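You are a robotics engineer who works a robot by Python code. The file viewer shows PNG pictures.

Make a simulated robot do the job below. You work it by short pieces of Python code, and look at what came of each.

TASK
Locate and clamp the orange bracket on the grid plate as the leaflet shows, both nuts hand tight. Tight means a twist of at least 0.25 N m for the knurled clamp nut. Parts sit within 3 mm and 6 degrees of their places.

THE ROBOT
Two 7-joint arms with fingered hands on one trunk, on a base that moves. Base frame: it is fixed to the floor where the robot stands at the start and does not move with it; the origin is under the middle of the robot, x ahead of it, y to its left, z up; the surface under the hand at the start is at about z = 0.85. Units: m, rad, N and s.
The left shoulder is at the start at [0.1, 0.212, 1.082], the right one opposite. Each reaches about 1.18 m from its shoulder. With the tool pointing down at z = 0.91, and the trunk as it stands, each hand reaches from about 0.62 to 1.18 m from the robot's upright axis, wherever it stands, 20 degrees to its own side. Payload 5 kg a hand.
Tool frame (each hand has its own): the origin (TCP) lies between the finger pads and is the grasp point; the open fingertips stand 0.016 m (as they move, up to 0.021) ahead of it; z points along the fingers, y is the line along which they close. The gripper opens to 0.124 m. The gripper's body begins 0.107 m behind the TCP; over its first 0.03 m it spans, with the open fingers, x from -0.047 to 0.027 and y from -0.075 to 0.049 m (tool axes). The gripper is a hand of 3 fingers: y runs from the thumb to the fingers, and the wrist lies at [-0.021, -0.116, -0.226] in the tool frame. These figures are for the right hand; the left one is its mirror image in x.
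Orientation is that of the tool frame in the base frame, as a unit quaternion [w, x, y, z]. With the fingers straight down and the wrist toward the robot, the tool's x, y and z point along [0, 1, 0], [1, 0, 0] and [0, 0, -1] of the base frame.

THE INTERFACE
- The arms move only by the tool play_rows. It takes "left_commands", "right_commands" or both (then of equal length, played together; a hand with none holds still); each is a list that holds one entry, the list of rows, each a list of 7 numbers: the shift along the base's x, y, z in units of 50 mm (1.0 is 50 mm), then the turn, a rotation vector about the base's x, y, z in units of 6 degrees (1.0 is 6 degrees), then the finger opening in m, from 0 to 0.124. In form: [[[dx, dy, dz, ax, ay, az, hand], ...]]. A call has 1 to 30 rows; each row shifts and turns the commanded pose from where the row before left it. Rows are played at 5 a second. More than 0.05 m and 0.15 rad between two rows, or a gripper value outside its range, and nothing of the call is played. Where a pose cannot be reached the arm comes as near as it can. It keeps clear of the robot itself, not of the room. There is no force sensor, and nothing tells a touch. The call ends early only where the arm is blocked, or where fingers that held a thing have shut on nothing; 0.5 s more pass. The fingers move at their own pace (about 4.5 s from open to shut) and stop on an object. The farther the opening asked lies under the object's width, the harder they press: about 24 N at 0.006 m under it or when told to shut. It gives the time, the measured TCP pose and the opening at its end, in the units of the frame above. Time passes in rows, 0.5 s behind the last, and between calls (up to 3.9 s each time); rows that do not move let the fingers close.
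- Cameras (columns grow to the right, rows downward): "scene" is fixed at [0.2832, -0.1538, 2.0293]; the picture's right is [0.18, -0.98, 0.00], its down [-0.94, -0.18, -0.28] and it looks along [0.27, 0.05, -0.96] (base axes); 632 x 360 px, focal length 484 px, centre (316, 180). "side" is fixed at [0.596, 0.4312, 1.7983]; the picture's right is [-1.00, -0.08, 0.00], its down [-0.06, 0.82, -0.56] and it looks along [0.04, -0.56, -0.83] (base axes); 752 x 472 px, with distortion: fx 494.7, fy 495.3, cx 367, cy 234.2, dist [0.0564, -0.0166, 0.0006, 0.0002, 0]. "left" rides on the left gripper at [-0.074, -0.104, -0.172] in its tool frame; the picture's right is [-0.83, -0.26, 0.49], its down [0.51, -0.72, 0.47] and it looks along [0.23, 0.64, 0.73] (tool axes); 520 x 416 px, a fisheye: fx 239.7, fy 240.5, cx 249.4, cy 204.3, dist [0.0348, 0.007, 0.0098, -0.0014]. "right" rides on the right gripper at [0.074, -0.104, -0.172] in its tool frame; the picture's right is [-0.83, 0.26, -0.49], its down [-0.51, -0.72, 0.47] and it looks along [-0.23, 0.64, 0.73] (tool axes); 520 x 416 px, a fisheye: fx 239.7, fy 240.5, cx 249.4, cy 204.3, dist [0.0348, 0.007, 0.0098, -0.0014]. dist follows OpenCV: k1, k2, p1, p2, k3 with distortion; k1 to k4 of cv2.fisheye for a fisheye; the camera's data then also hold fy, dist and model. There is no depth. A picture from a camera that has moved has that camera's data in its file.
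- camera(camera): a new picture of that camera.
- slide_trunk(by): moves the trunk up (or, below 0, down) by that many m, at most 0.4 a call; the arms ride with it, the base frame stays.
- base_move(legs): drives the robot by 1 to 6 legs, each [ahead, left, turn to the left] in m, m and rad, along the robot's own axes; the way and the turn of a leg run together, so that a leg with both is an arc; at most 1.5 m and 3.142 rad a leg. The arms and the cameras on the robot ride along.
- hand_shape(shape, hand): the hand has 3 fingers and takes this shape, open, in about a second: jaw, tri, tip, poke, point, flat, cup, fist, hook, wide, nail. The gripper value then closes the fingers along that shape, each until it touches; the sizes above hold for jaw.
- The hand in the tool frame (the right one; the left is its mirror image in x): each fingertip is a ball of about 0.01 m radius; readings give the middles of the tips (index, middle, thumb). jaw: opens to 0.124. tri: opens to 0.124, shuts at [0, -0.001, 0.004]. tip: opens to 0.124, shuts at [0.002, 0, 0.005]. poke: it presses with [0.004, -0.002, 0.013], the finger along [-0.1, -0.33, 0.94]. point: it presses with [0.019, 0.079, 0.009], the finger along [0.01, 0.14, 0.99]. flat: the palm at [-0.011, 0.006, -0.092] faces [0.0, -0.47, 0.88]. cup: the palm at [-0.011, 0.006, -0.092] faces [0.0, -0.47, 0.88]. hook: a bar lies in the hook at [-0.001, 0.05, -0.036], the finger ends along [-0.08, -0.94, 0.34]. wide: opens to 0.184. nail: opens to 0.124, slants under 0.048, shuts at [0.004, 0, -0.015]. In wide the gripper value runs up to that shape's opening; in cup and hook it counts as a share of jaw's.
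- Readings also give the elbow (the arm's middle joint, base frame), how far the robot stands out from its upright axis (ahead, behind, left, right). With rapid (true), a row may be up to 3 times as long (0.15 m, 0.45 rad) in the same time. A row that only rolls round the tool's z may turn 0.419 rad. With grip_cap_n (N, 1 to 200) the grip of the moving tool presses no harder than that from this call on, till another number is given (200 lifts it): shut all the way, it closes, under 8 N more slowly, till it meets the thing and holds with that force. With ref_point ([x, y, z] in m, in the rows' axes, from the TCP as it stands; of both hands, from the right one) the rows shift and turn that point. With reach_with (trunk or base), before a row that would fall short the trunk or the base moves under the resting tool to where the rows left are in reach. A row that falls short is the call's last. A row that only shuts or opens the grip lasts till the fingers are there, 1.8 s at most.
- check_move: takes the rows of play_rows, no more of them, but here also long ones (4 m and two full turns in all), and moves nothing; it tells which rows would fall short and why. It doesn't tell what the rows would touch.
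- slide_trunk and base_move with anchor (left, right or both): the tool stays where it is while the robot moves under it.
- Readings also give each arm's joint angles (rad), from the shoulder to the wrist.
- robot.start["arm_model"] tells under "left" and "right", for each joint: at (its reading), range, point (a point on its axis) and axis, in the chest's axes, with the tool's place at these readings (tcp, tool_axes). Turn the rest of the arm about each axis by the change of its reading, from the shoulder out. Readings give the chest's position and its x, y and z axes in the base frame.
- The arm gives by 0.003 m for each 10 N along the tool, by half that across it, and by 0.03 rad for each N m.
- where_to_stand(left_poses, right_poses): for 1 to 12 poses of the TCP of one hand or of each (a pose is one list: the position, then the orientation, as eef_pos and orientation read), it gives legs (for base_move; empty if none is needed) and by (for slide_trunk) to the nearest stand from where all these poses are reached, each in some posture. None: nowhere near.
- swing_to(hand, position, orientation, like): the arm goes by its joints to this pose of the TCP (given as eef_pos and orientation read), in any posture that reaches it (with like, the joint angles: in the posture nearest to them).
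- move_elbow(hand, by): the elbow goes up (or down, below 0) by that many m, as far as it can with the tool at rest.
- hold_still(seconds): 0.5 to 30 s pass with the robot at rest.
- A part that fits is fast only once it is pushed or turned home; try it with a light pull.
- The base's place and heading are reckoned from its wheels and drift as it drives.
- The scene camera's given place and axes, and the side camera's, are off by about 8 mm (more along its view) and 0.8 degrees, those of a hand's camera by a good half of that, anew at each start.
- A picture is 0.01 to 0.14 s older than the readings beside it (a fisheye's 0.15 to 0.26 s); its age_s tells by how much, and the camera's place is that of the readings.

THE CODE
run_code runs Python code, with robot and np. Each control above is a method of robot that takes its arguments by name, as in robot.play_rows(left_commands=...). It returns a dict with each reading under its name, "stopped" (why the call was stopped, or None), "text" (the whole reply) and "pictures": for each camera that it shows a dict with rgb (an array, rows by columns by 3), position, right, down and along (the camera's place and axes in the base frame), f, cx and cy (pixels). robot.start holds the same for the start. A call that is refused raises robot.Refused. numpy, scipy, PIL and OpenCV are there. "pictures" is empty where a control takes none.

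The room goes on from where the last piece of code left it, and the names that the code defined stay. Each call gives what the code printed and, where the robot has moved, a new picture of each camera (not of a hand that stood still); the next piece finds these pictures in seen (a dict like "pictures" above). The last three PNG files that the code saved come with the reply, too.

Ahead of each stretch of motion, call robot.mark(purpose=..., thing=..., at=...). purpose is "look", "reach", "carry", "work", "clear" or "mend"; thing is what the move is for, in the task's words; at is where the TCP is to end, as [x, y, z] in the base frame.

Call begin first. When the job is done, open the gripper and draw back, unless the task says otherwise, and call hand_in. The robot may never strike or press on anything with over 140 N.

Request:
begin()

```text
The code runs in /workdir/runs/start0.
t: 0.0
left_eef_pos: [0.5776, 0.1678, 1.2091]
left_orientation: [0.0, 0.707, 0.707, 0.0]
left_opening: 0.124
left_shape: jaw
left_fingertips: [[-0.0087, 0.0716, 0.0037], [0.0163, 0.0699, 0.0045], [0.0004, -0.0721, 0.0026]]
left_joint angles: [2.421, 0.84, -0.895, 2.142, 1.506, -2.011, 1.19]
left_elbow: [0.4279, 0.5459, 1.177]
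right_eef_pos: [0.6327, -0.4415, 1.1536]
right_orientation: [0.0, 0.707, 0.707, 0.0]
right_opening: 0.1239
right_shape: jaw
right_fingertips: [[0.0087, 0.0703, 0.0039], [-0.0156, 0.0726, 0.0051], [-0.0002, -0.0721, 0.0021]]
right_joint angles: [0.651, 1.955, 0.393, 1.965, 1.765, -1.208, 0.55]
right_elbow: [0.1281, -0.6487, 1.2738]
trunk travel left (down, up): [-0.271, 0.292]
robot x, y, heading: [-0.0025, 0.0015, -0.0]
stands out: [0.729, 0.298, 0.64, 0.743]
chest position: [0.0838, -0.0005, 1.0938]
chest axes: [[0.8054, 0.0, -0.5927], [0.0, 1.0, 0.0], [0.5927, 0.0, 0.8054]]
at 0 s; pictures: scene, right, left, side
```

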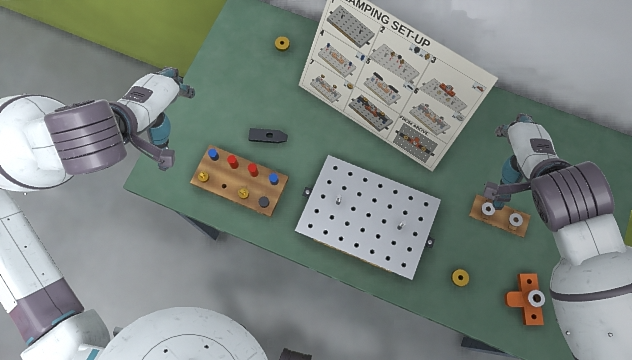

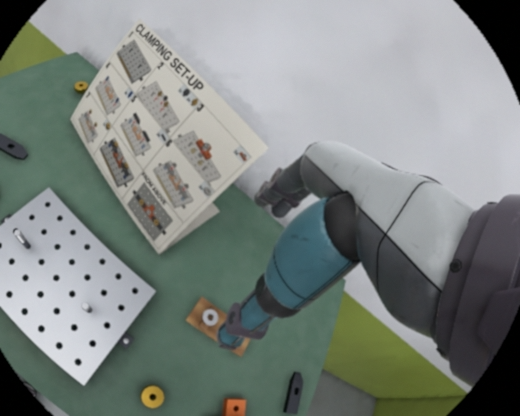

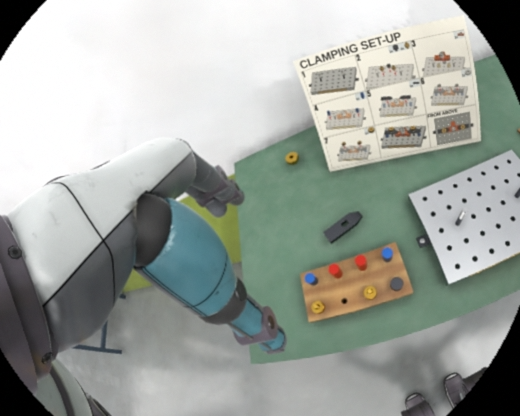

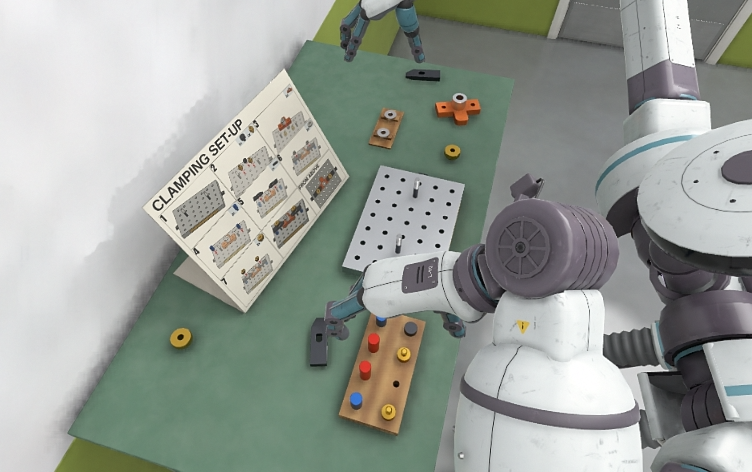

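```python
from PIL import Image
import cv2, os
print(os.getcwd())
print(robot.start.keys())
P=robot.start['pictures']
for k,v in P.items():
    print(k,{a:(b if a!='rgb' else b.shape) for a,b in v.items()})
def crop(p,box,s,name):
    im=Image.fromarray(p['rgb'] if isinstance(p,dict) else p).crop(box)
    im=im.resize((int(im.width*s),int(im.height*s)),Image.BICUBIC); im.save(name)
crop(P['scene'],(290,0,510,180),6,'a.png')
crop(P['side'],(135,60,360,320),5,'b.png')
crop(P['left'],(285,5,495,180),6,'c.png')
print(robot.start['arm_model'])
```

```text
/workdir/runs/start0
dict_keys(['stopped', 'text', 't', 'left_eef_pos', 'left_orientation', 'left_opening', 'left_shape', 'left_fingertips', 'left_joint angles', 'left_elbow', 'right_eef_pos', 'right_orientation', 'right_opening', 'right_shape', 'right_fingertips', 'right_joint angles', 'right_elbow', 'trunk travel left (down, up)', 'robot x, y, heading', 'stands out', 'chest position', 'chest axes', 'pictures', 'arm_model'])
scene {'position': array([ 0.2832, -0.1538,  2.0293]), 'right': array([ 0.1841, -0.9829,  0.    ]), 'down': array([-0.9438, -0.1768, -0.2792]), 'along': array([ 0.2745,  0.0514, -0.9602]), 'f': 483.6, 'cx': 316.0, 'cy': 180.0, 'age_s': 0.1, 'rgb': (360, 632, 3)}
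right {'position': array([ 0.5276, -0.3689,  1.3244]), 'right': array([ 0.2612, -0.8293,  0.4939]), 'down': array([-0.7214, -0.5077, -0.471 ]), 'along': array([ 0.6414, -0.2333, -0.7309]), 'f': 239.7, 'cx': 249.4, 'cy': 204.3, 'fy': 240.5, 'dist': array([ 0.0348,  0.007 ,  0.0098, -0.0014]), 'model': 'fisheye', 'age_s': 0.258, 'rgb': (416, 520, 3)}
left {'position': array([0.4716, 0.0953, 1.3822]), 'right': array([-0.261, -0.83 , -0.493]), 'down': array([-0.7212,  0.5071, -0.472 ]), 'along': array([ 0.6417,  0.2324, -0.7309]), 'f': 239.7, 'cx': 249.4, 'cy': 204.3, 'fy': 240.5, 'dist': array([ 0.0348,  0.007 ,  0.0098, -0.0014]), 'model': 'fisheye', 'age_s': 0.202, 'rgb': (416, 520, 3)}
side {'position': array([0.596 , 0.4312, 1.7983]), 'right': array([-0.9969, -0.0784,  0.    ]), 'down': array([-0.0648,  0.8245, -0.5621]), 'along': array([ 0.0441, -0.5604, -0.8271]), 'f': 494.7, 'cx': 367.0, 'cy': 234.2, 'fy': 495.3, 'dist': array([ 0.0564, -0.0166,  0.0006,  0.0002,  0.    ]), 'model': 'radial', 'age_s': 0.07, 'rgb': (472, 752, 3)}
{'left': {'at': [2.42112, 0.83898, -0.895, 2.14082, 1.50657, -2.0101, 1.19031], 'range': [[-1.15192, 2.96706], [-0.40143, 2.56563], [-2.56563, 2.56563], [0.03491, 2.51327], [-2.86234, 2.86234], [-2.00713, 2.00713], [-3.00197, 3.00197]], 'point': [[0.02, 0.1279, 0.0], [0.02, 0.2117, 0.0], [0.0833, 0.3185, 0.0721], [0.2278, 0.5489, 0.2707], [0.1954, 0.4425, 0.365], [0.102, 0.1902, 0.4983], [0.1547, 0.1902, 0.4825]], 'axis': [[0.0, -1.0, 0.0], [-0.7515, 0.0, 0.6597], [-0.4408, -0.744, -0.5022], [0.8933, -0.418, -0.165], [0.3112, 0.8404, -0.4436], [-0.2661, -0.371, -0.8897], [-0.9581, 0.0001, 0.2866]], 'slides': [False, False, False, False, False, False, False], 'tcp': [0.3289, 0.1688, 0.3852], 'tool_axes': [[0.0001, 1.0, 0.0002], [0.8054, -0.0003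, 0.5927], [0.5927, 0.0001, -0.8054]]}, 'right': {'at': [0.65118, 1.95459, 0.392, 1.96542, 1.7647, -1.20847, 0.54978], 'range': [[-1.15192, 2.96706], [-0.40143, 2.56563], [-2.56563, 2.56563], [0.03491, 2.51327], [-2.86234, 2.86234], [-2.00713, 2.00713], [-3.00197, 3.00197]], 'point': [[0.02, -0.128, 0.0], [0.02, -0.2117, 0.0], [-0.0126, -0.3448, 0.0427], [-0.0699, -0.6502, 0.1727], [0.01, -0.6099, 0.2878], [0.1804, -0.4632, 0.4868], [0.2332, -0.4632, 0.4711]], 'axis': [[0.0, -1.0, 0.0], [-0.7954, 0.0, -0.6061], [-0.2269, -0.9273, 0.2978], [-0.8232, 0.346, 0.4501], [0.5676, 0.4886, 0.6627], [0.1494, -0.8527, 0.5006], [0.9582, 0.0, -0.286]], 'slides': [False, False, False, False, False, False, False], 'tcp': [0.4074, -0.4419, 0.3739], 'tool_axes': [[0.0, 1.0, 0.0001], [0.8051, 0.0, 0.5932], [0.5932, 0.0001, -0.8051]]}}
at 0 s; pictures: a.png, b.png, c.png
```

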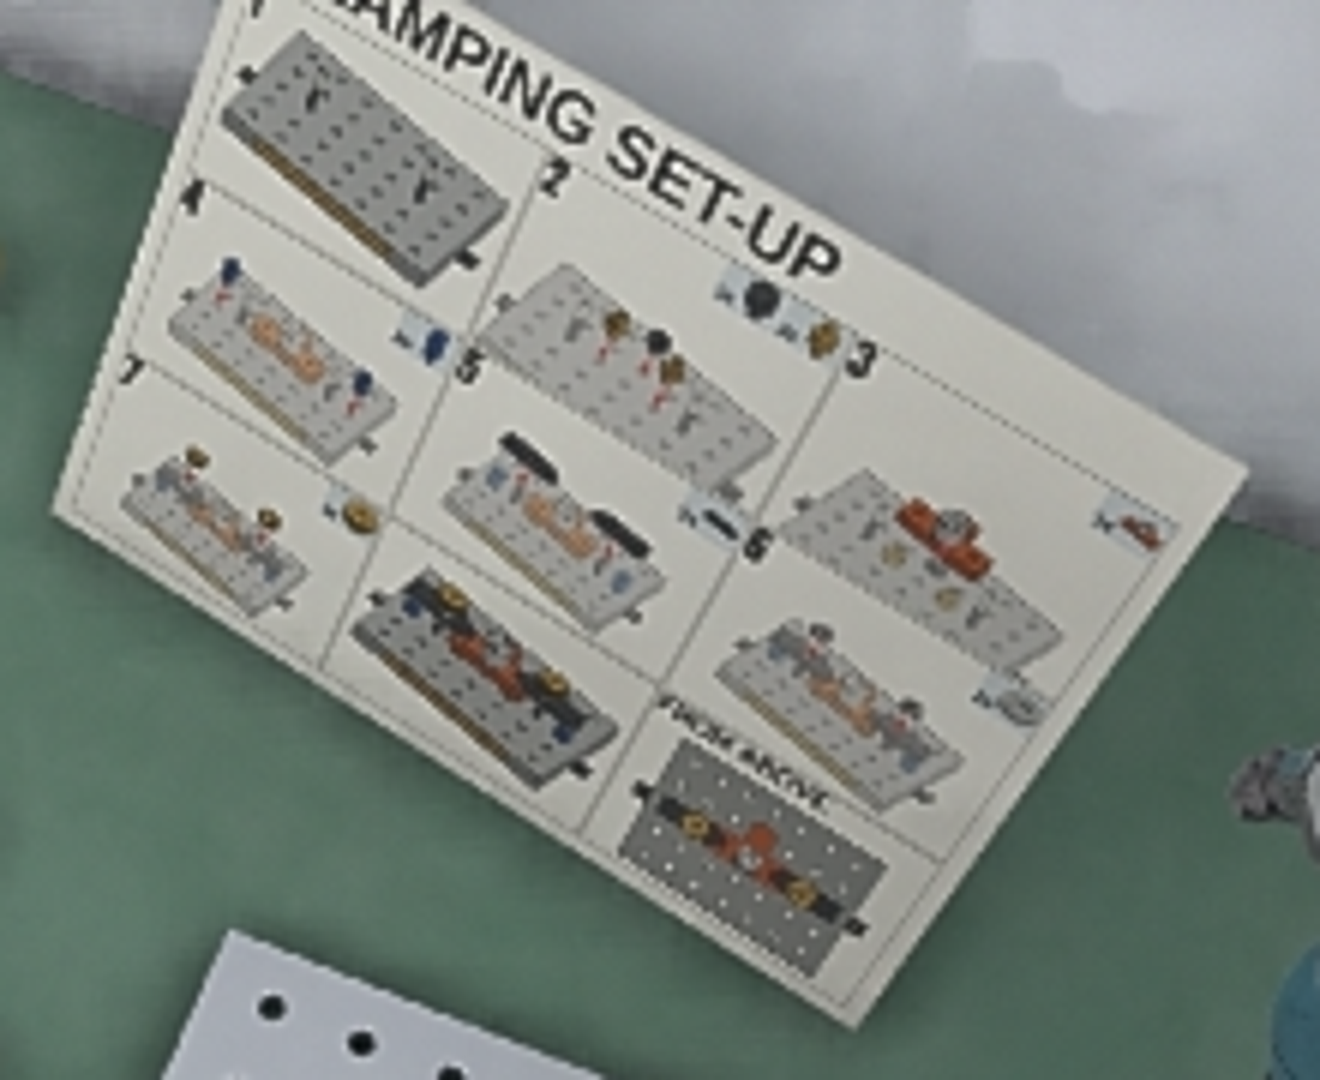

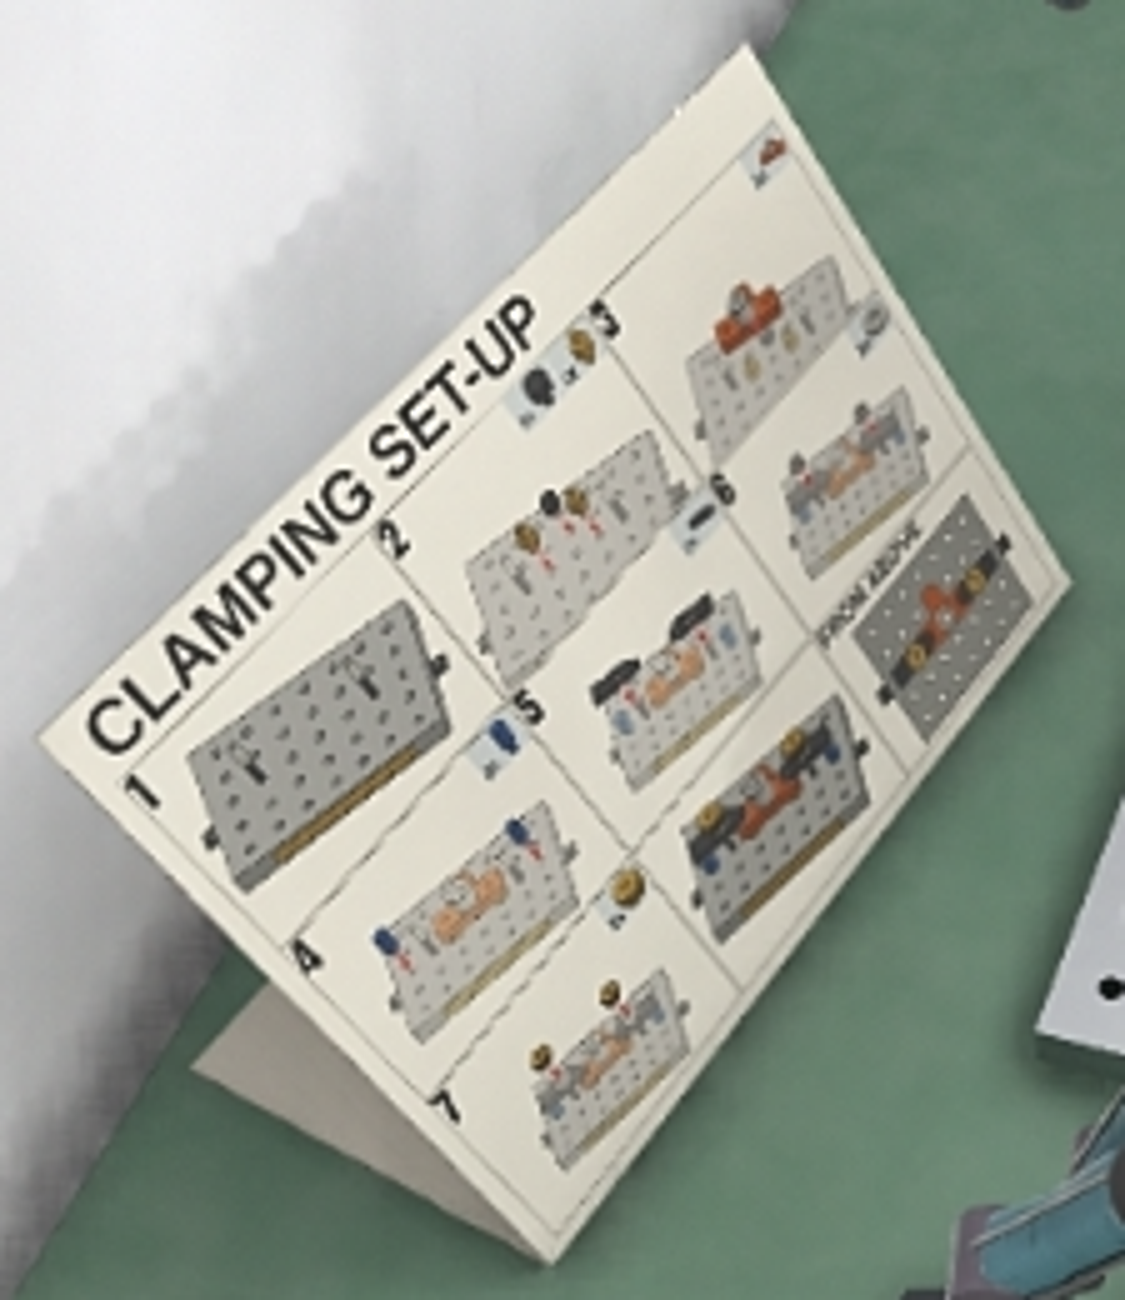

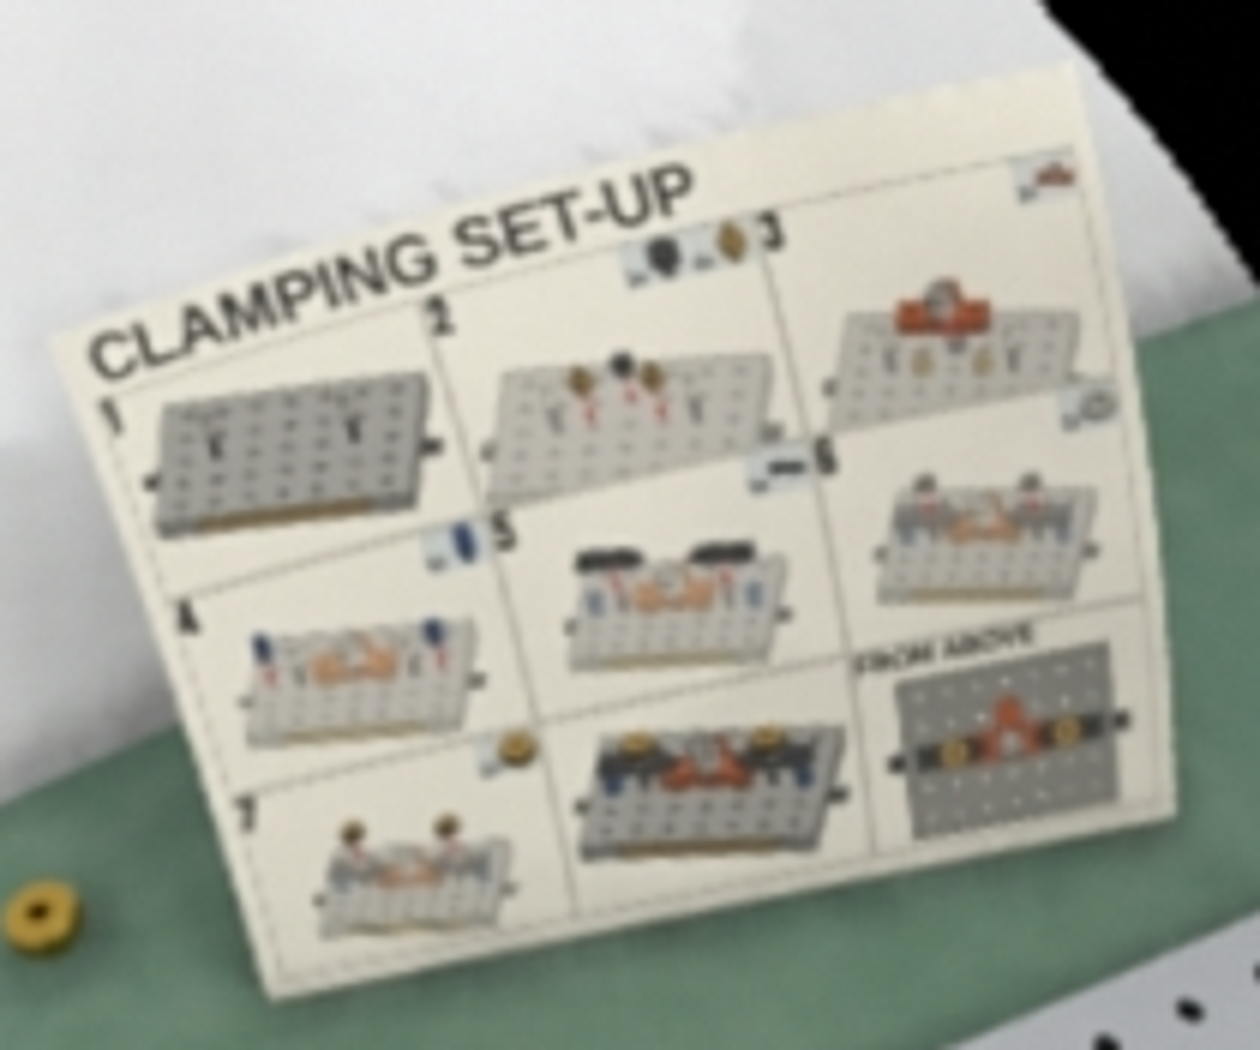

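```python
crop(P['scene'],(180,110,450,290),5,'a.png')
crop(P['side'],(290,150,480,440),4,'b.png')
crop(P['side'],(350,55,500,175),8,'c.png')
```

```text
at 0 s; pictures: a.png, b.png, c.png
```

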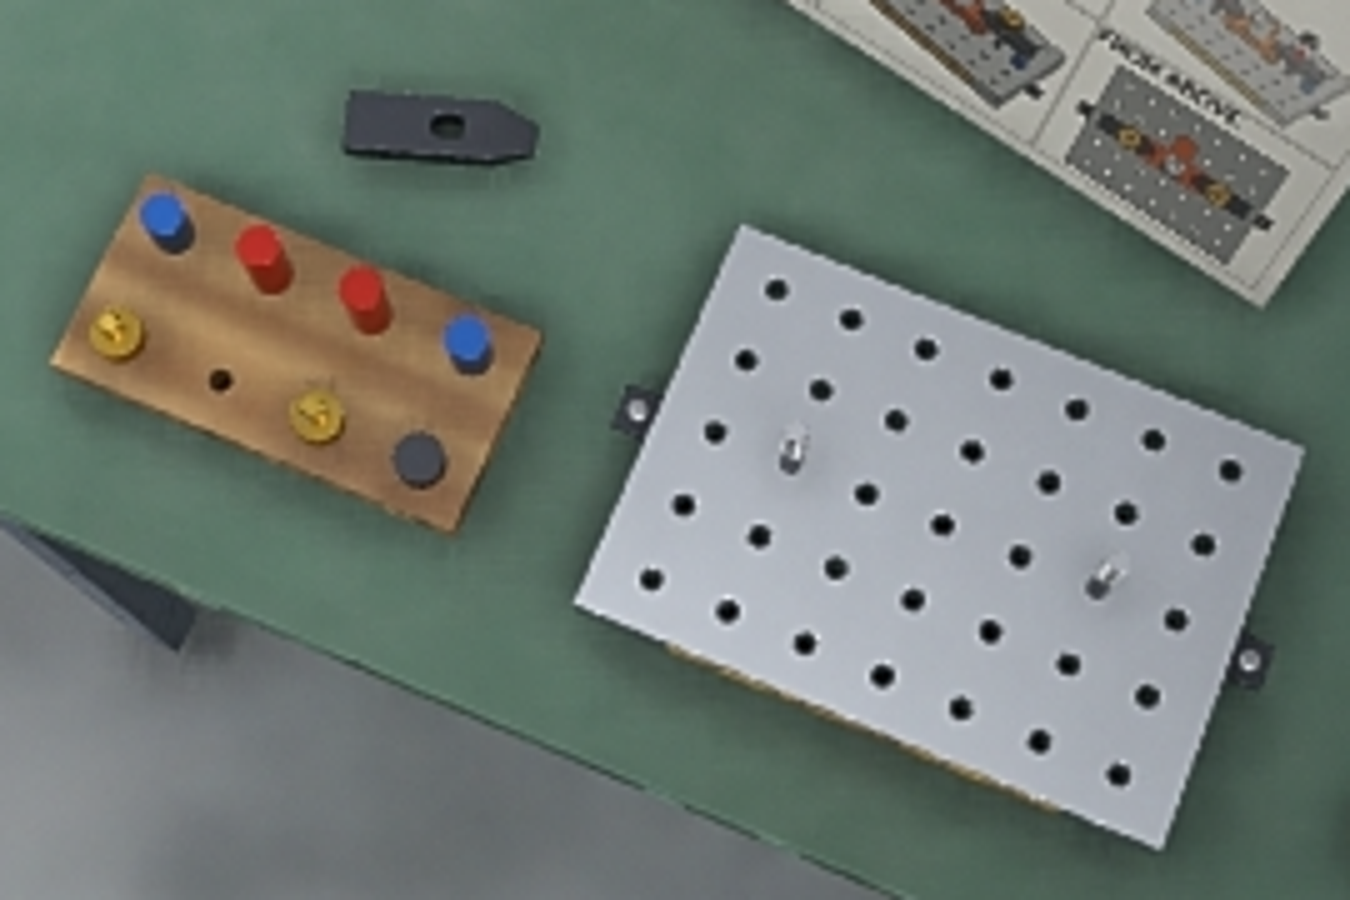

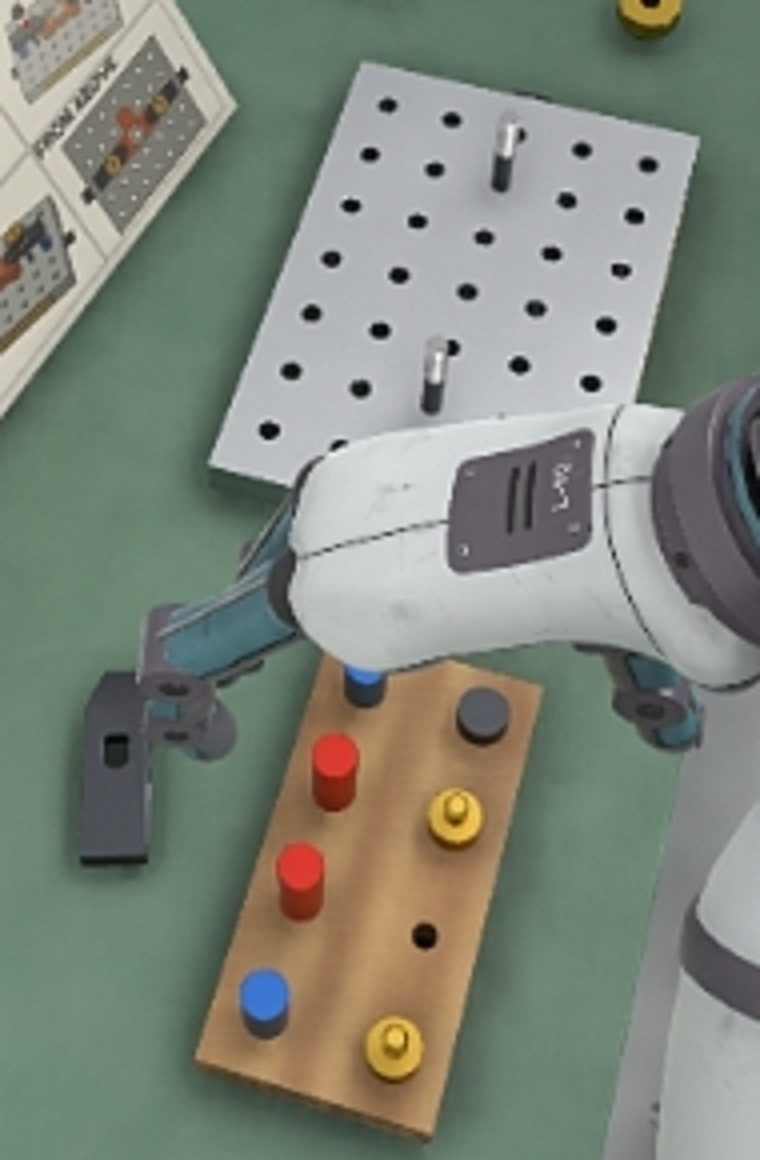

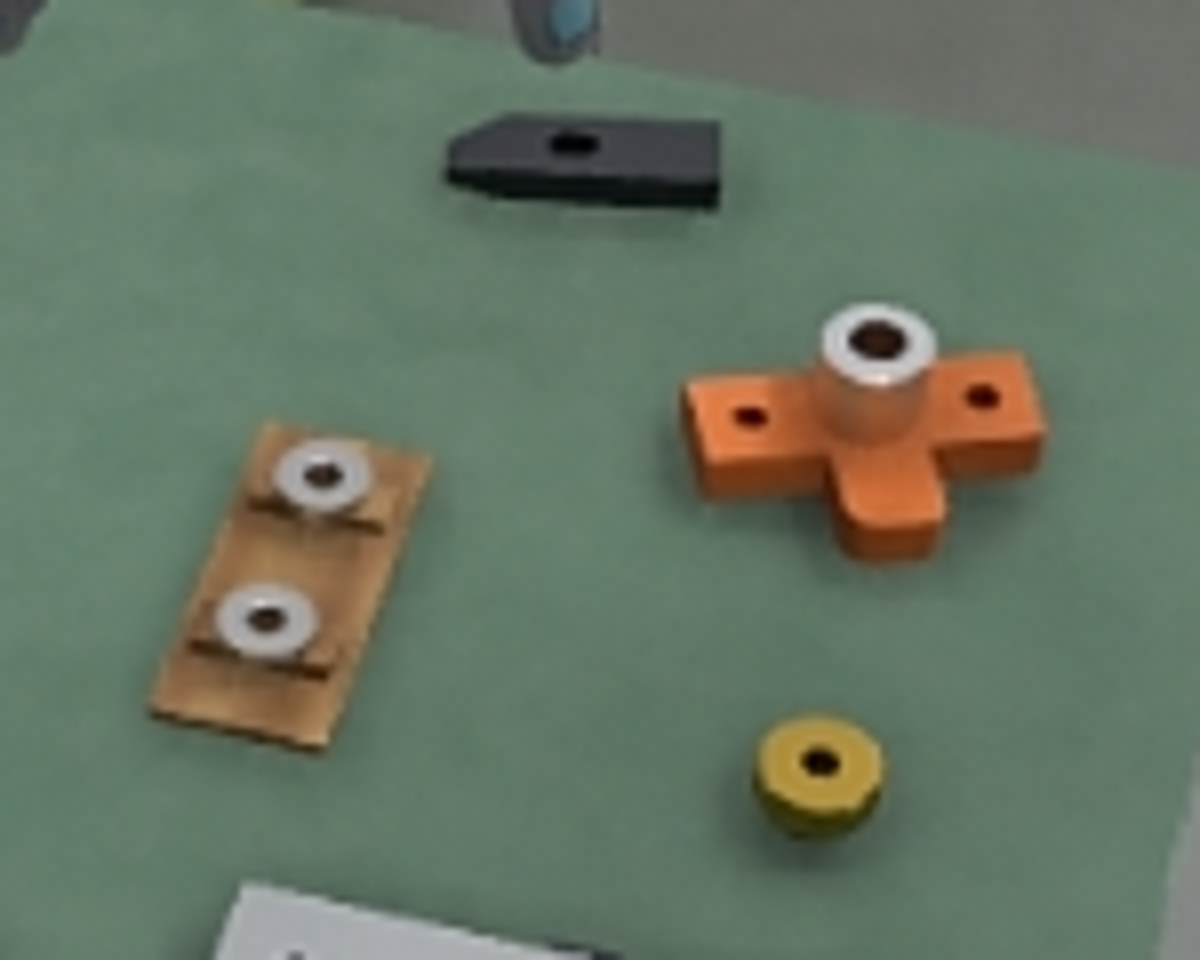

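```python
from scipy.spatial.transform import Rotation as Rot
from scipy.optimize import least_squares
from scipy import ndimage as ndi
np.set_printoptions(precision=4,suppress=True,linewidth=160)
def camR(p):
    R=np.stack([p['right'],p['down'],p['along']],1)
    u,s,vt=np.linalg.svd(R); return u@vt
def proj_c(p,Xc):
    Xc=np.atleast_2d(Xc); f=p['f']; fy=p.get('fy',f); m=p.get('model')
    if m=='fisheye':
        r=np.hypot(Xc[:,0],Xc[:,1]); th=np.arctan2(r,Xc[:,2]); k=p['dist']
        td=th*(1+k[0]*th**2+k[1]*th**4+k[2]*th**6+k[3]*th**8)
        s=td/np.maximum(r,1e-12); x=Xc[:,0]*s; y=Xc[:,1]*s
    else:
        x=Xc[:,0]/Xc[:,2]; y=Xc[:,1]/Xc[:,2]
        if m=='radial':
            k1,k2,p1,p2,k3=p['dist']; r2=x*x+y*y; d=1+k1*r2+k2*r2**2+k3*r2**3
            x,y=x*d+2*p1*x*y+p2*(r2+2*x*x), y*d+p1*(r2+2*y*y)+2*p2*x*y
    return np.stack([f*x+p['cx'],fy*y+p['cy']],1)
def proj(p,X):
    X=np.atleast_2d(np.array(X,float))
    return proj_c(p,(X-p['position'])@camR(p))
def ray_c(p,uv):
    uv=np.atleast_2d(np.array(uv,float)); f=p['f']; fy=p.get('fy',f); m=p.get('model')
    x=(uv[:,0]-p['cx'])/f; y=(uv[:,1]-p['cy'])/fy
    if m=='fisheye':
        td=np.hypot(x,y); th=td.copy(); k=p['dist']
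        for i in range(30): th=td/(1+k[0]*th**2+k[1]*th**4+k[2]*th**6+k[3]*th**8)
        s=np.sin(th)/np.maximum(td,1e-12); d=np.stack([x*s,y*s,np.cos(th)],1)
    else:
        if m=='radial':
            K=np.array([[f,0,p['cx']],[0,fy,p['cy']],[0,0,1]])
            q=cv2.undistortPoints(uv.reshape(-1,1,2),K,np.array(p['dist'])).reshape(-1,2); x,y=q[:,0],q[:,1]
        d=np.stack([x,y,np.ones_like(x)],1); d/=np.linalg.norm(d,axis=1)[:,None]
    return d
def ray(p,uv): return ray_c(p,uv)@camR(p).T
def onz(p,uv,z):
    d=ray(p,uv); t=(z-p['position'][2])/d[:,2]
    return p['position']+d*t[:,None]
def tri(obs):
    A=np.zeros((3,3));b=np.zeros(3)
    for p,uv in obs:
        d=ray(p,uv)[0]; M=np.eye(3)-np.outer(d,d); A+=M; b+=M@p['position']
    X=np.linalg.solve(A,b)
    r=least_squares(lambda X:np.concatenate([proj(p,X)[0]-uv for p,uv in obs]),X)
    return r.x,r.fun
def blobs(p,box,thr=0.55,amin=4,amax=400,ks=15):
    g=p['rgb'].astype(float).mean(2)
    bg=ndi.median_filter(g,size=ks)
    rel=g/np.maximum(bg,1)
    m=(rel<thr)&(bg>110)
    lab,n=ndi.label(m); out=[]
    for i in range(1,n+1):
        mm=lab==i
        a=mm.sum()
        if a<amin or a>amax: continue
        md=ndi.binary_dilation(mm,iterations=2)
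        w=np.clip(1-rel,0,1)*md; w[w<0.1]=0
        cy,cx=ndi.center_of_mass(w)
        if box[0]<cx<box[2] and box[1]<cy<box[3]: out.append((cx,cy,a))
    return np.array(out)
B={'scene':blobs(P['scene'],(295,155,440,280)),'side':blobs(P['side'],(340,165,465,275)),'left':blobs(P['left'],(410,150,520,285)),'right':blobs(P['right'],(0,185,160,385))}
for k in B:
    X=onz(P[k],B[k][:,:2],0.875)
    print(k,len(X)); print(np.c_[B[k],X[:,:2]])
```

```text
scene 35
[[334.8482 167.4861  14.       0.6539  -0.1324]
 [349.7703 173.4624  14.       0.6454  -0.1717]
 [364.7118 179.4224  13.       0.6369  -0.2108]
 [328.7687 181.6249  13.       0.6149  -0.124 ]
 [379.7629 185.4399  14.       0.6284  -0.2499]
 [343.7264 187.5955  13.       0.6065  -0.163 ]
 [394.8908 191.4715  14.       0.62    -0.2889]
 [358.759  193.7072  13.       0.598   -0.2021]
 [322.6031 196.021   13.       0.5758  -0.1156]
 [410.2304 197.6072  14.       0.6115  -0.3281]
 [373.9765 199.8633  14.       0.5894  -0.2413]
 [337.6389 202.3303   9.       0.5668  -0.1547]
 [425.6422 203.7366  13.       0.6031  -0.3673]
 [389.3251 206.0954  14.       0.5808  -0.2806]
 [352.8405 208.3854  15.       0.5587  -0.1938]
 [316.2781 210.5943  14.       0.5368  -0.107 ]
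 [404.7443 212.2447  14.       0.5725  -0.3198]
 [368.0697 214.6011  16.       0.5502  -0.2328]
 [331.4101 216.838   14.       0.5283  -0.146 ]
 [420.232  218.5187  14.       0.564   -0.3589]
 [383.5557 220.8907  15.       0.5418  -0.2721]
 [346.7156 223.2097  14.       0.5197  -0.1852]
 [309.8313 225.4738  15.       0.4978  -0.0984]
 [399.0396 227.1663  10.       0.5334  -0.3112]
 [362.1504 229.5828  15.       0.5111  -0.2245]
 [325.1044 231.8716  15.       0.4892  -0.1376]
 [414.7092 233.5579  14.       0.5249  -0.3504]
 [377.6091 235.9023  16.       0.5028  -0.2634]
 [340.5203 238.303   14.       0.4807  -0.1767]
 [393.2266 242.4555  14.       0.494   -0.3026]
 [356.0422 244.7957  17.       0.4721  -0.2159]
 [409.0029 248.8773  16.       0.4857  -0.3417]
 [371.6895 251.2886  15.       0.4636  -0.2551]
 [387.4132 257.8672  16.       0.4551  -0.2941]
 [403.2681 264.5783  15.       0.4464  -0.3333]]
side 33
[[386.5187 175.9088  12.       0.6111  -0.3701]
 [402.484  179.5182  12.       0.5716  -0.3616]
 [435.0396 187.0679  12.       0.4926  -0.3439]
 [382.0462 188.2266  13.       0.6196  -0.3305]
 [414.8612 193.0049  33.       0.5405  -0.3219]
 [451.5935 190.7866  13.       0.4531  -0.3354]
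 [398.2153 192.0125  13.       0.5803  -0.3218]
 [431.3151 199.7045  16.       0.5013  -0.3046]
 [377.336  201.0198  13.       0.6283  -0.2907]
 [448.1548 203.6229  17.       0.4618  -0.2959]
 [393.9024 204.9278  13.       0.5887  -0.2822]
 [410.6079 208.9531  12.       0.5492  -0.2734]
 [427.4605 212.9752  12.       0.5099  -0.2647]
 [372.3904 214.2982  14.       0.6371  -0.251 ]
 [444.8149 217.1725  13.       0.47    -0.2558]
 [389.357  218.4073  16.       0.5973  -0.2423]
 [406.3891 222.5329  15.       0.5577  -0.2337]
 [423.4823 226.725   16.       0.5185  -0.225 ]
 [367.4571 227.9138  14.       0.6455  -0.2117]
 [441.07   230.9611  16.       0.4788  -0.2164]
 [384.5746 232.2322  15.       0.606   -0.2029]
 [402.5471 236.6284  10.       0.565   -0.1941]
 [419.4296 240.8772  15.       0.527   -0.1856]
 [362.3566 242.3269  18.       0.6538  -0.1717]
 [437.276  245.4185  18.       0.4873  -0.1766]
 [379.6996 246.7716  17.       0.6145  -0.163 ]
 [397.5098 248.8933  34.       0.5749  -0.1606]
 [450.8827 248.2462  17.       0.4575  -0.1716]
 [356.8161 257.2097  18.       0.6627  -0.1321]
 [434.8621 258.9917  12.       0.4926  -0.1409]
 [373.9624 260.7384   6.       0.6246  -0.126 ]
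 [405.7989 266.6495   9.       0.5551  -0.1166]
 [364.0553 270.7706  22.       0.6441  -0.0993]]
left 29
[[508.5934 161.1565  10.       0.6159  -0.3664]
 [495.9418 167.031    9.       0.6241  -0.3264]
 [482.8744 172.9897  11.       0.6322  -0.2869]
 [518.2755 174.453    8.       0.5774  -0.3567]
 [469.0247 179.0668  10.       0.6406  -0.2471]
 [506.0978 180.7381  10.       0.5843  -0.3181]
 [454.8564 185.4826  11.       0.6483  -0.2074]
 [492.6877 187.0886  11.       0.5924  -0.2785]
 [517.1989 193.4906  29.       0.5467  -0.3153]
 [439.9294 191.7571  13.       0.6567  -0.1678]
 [478.6119 193.5779  13.       0.6005  -0.2388]
 [424.4568 198.3229  12.       0.6648  -0.1279]
 [463.9045 200.243   11.       0.6086  -0.199 ]
 [502.5329 202.1765  13.       0.5528  -0.27  ]
 [448.5445 206.8621  14.       0.6169  -0.1594]
 [488.0543 209.0754  14.       0.5609  -0.2302]
 [432.6431 213.5681  13.       0.6251  -0.1198]
 [472.9973 215.9362  15.       0.5692  -0.1908]
 [512.4408 218.3032  14.       0.5132  -0.2616]
 [457.7081 221.5338  23.       0.5791  -0.1541]
 [497.7637 225.6     15.       0.5211  -0.2221]
 [440.876  230.0547  16.       0.5852  -0.1115]
 [482.1092 232.8843  19.       0.5294  -0.1822]
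 [465.8493 240.2075  19.       0.5376  -0.1426]
 [507.1129 243.0898  19.       0.4816  -0.2135]
 [448.9453 247.5181  16.       0.5457  -0.1031]
 [491.2147 250.7607  19.       0.4897  -0.174 ]
 [474.4835 258.3448  19.       0.498   -0.1345]
 [457.0743 265.9784  21.       0.506   -0.0949]]
right 36
[[137.6542 197.1503   4.       0.777   -0.2771]
 [ 47.2056 204.0831  14.       0.657   -0.135 ]
 [ 31.3955 216.9391  16.       0.6186  -0.1268]
 [ 59.3415 217.7969  16.       0.6488  -0.1734]
 [  1.4627 221.9959   5.       0.5768  -0.0843]
 [159.1623 226.2391   6.       0.745   -0.348 ]
 [ 43.5426 231.4375  16.       0.6103  -0.1651]
 [ 72.4248 231.9972  17.       0.6406  -0.2117]
 [ 26.6447 244.2292  30.       0.5732  -0.1536]
 [  0.3231 245.0523   5.       0.5433  -0.1125]
 [ 56.939  246.4043  20.       0.6021  -0.2036]
 [ 86.7053 246.6028  18.       0.6324  -0.2504]
 [ 11.2602 261.092   20.       0.5331  -0.1486]
 [101.8772 261.2298  20.       0.6244  -0.2888]
 [ 41.0495 261.5473  21.       0.5635  -0.1953]
 [ 71.4353 261.5992  20.       0.594   -0.2421]
 [117.8896 276.0062  21.       0.6161  -0.3274]
 [ 25.0332 277.3965  25.       0.525   -0.1871]
 [ 55.8299 277.4979  24.       0.5553  -0.2339]
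 [ 86.9386 277.0161  21.       0.5857  -0.2806]
 [134.5559 290.4143  21.       0.608   -0.3658]
 [103.4418 292.3533  25.       0.5775  -0.3192]
 [  8.8947 293.9424  24.       0.4863  -0.1789]
 [ 71.7546 293.5172  26.       0.5471  -0.2724]
 [ 40.0322 294.      22.       0.5167  -0.2256]
 [120.7676 307.3352  23.       0.5693  -0.3577]
 [  0.9259 309.108    6.       0.4581  -0.1811]
 [ 56.3339 310.6277  29.       0.5085  -0.2642]
 [ 89.3998 309.7833  11.       0.5389  -0.3123]
 [ 24.1704 311.1463  25.       0.478   -0.2173]
 [106.6212 324.9533  25.       0.5306  -0.3497]
 [ 73.7668 327.1183  26.       0.5002  -0.3028]
 [ 40.8674 328.3531  27.       0.4698  -0.256 ]
 [ 92.1813 343.1231  26.       0.4919  -0.3415]
 [ 58.7513 345.2407  29.       0.4615  -0.2947]
 [ 77.6345 361.5802  29.       0.4533  -0.3333]]
at 0 s; pictures: none, as the robot has not moved
```

```python
CAMS=['scene','side','left','right']
corr={k:np.zeros(6) for k in CAMS}
plate=np.array([0.552,-0.232,0.875,np.radians(-12.0),0.04])
def cc(p,name,c=None):
    c=corr[name] if c is None else c
    R=camR(p); q=dict(p); q['position']=np.array(p['position'])+R@c[:3]
    R2=R@Rot.from_rotvec(c[3:]).as_matrix()
    q['right'],q['down'],q['along']=R2[:,0],R2[:,1],R2[:,2]; q['name']=name
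    return q
def hole(i,j,pl=None,h=0):
    # i: along the long side, + to the robot's left; j: + away from the robot
    pl=plate if pl is None else pl
    c,s=np.cos(pl[3]),np.sin(pl[3])
    return np.array([pl[0]+pl[4]*(j*c-i*s),pl[1]+pl[4]*(j*s+i*c),pl[2]+h])
IJ=[(i,j) for i in range(-3,4) for j in range(-2,3) if (i,j) not in[(2,0),(-2,0)]]
OBS=[]
def match(p,name,uv,tol=4,skip=()):
    q=cc(p,name); out=[]
    for ij in IJ:
        if ij in skip: continue
        u=proj(q,hole(*ij))[0]; d=np.linalg.norm(uv[:,:2]-u,axis=1); k=d.argmin()
        H,W=p['rgb'].shape[:2]
        if d[k]<tol and 5<uv[k,0]<W-6 and 5<uv[k,1]<H-6: out.append((ij,uv[k,:2]))
    return out
for k in CAMS:
    m=match(P[k],k,B[k],5); OBS.append((P[k],k,m)); print(k,len(m))
def solve(verbose=True):
    global plate
    def f(x):
        pl=x[:5]; r=[]
        for p,name,m in OBS:
            c=x[5+6*CAMS.index(name):][:6]
            X=np.array([hole(*ij,pl) for ij,_ in m]); uv=np.array([u for _,u in m])
            r.append(((proj(cc(p,name,c),X)-uv)/0.2).ravel())
        pr=[]
        for n,name in enumerate(CAMS):
            c=x[5+6*n:][:6]; s=1 if n<2 else 0.55
            pr.append(c[:3]/(np.array([.005,.005,.008])*s)); pr.append(c[3:]/(0.009*s))
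        pr.append([(pl[4]-0.04)/0.0005])
        r=np.concatenate(r); r=np.sign(r)*np.sqrt(np.log1p(r*r))
        return np.concatenate([r]+pr)
    x0=np.concatenate([plate]+[corr[k] for k in CAMS])
    s=least_squares(f,x0,x_scale=0.001)
    plate=s.x[:5]
    for n,k in enumerate(CAMS): corr[k]=s.x[5+6*n:][:6]
    if verbose:
        print('plate',plate,np.degrees(plate[3]))
        for k in CAMS: print(k,corr[k])
        for p,name,m in OBS:
            X=np.array([hole(*ij) for ij,_ in m]); uv=np.array([u for _,u in m]); e=np.linalg.norm(proj(cc(p,name),X)-uv,axis=1); print(name,np.median(e),e.max())
solve()
C={k:cc(P[k],k) for k in CAMS}
crop(P['left'],(290,200,430,330),8,'a.png')
crop(P['scene'],(440,180,570,340),7,'b.png')
crop(P['right'],(0,180,330,416),4,'c.png')
```

```text
scene 33
side 28
left 26
right 29
plate [ 0.5566 -0.2282  0.8707 -0.2091  0.0403] -11.977889859189458
scene [-0.0013 -0.0007 -0.0025  0.0041 -0.0029 -0.0048]
side [ 0.0016  0.001   0.0036 -0.0057 -0.0004 -0.0049]
left [ 0.002   0.0014  0.0037 -0.0032  0.0032  0.0076]
right [ 0.0015 -0.0023 -0.0039  0.0038 -0.0019  0.003 ]
scene 0.04221363148660957 0.09038834180943932
side 0.06384655143219416 2.0792603747631744
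left 0.06015968235774137 0.13521742391496608
right 0.05143048910042313 0.17219434726075147
at 0 s; pictures: a.png, b.png, c.png
```

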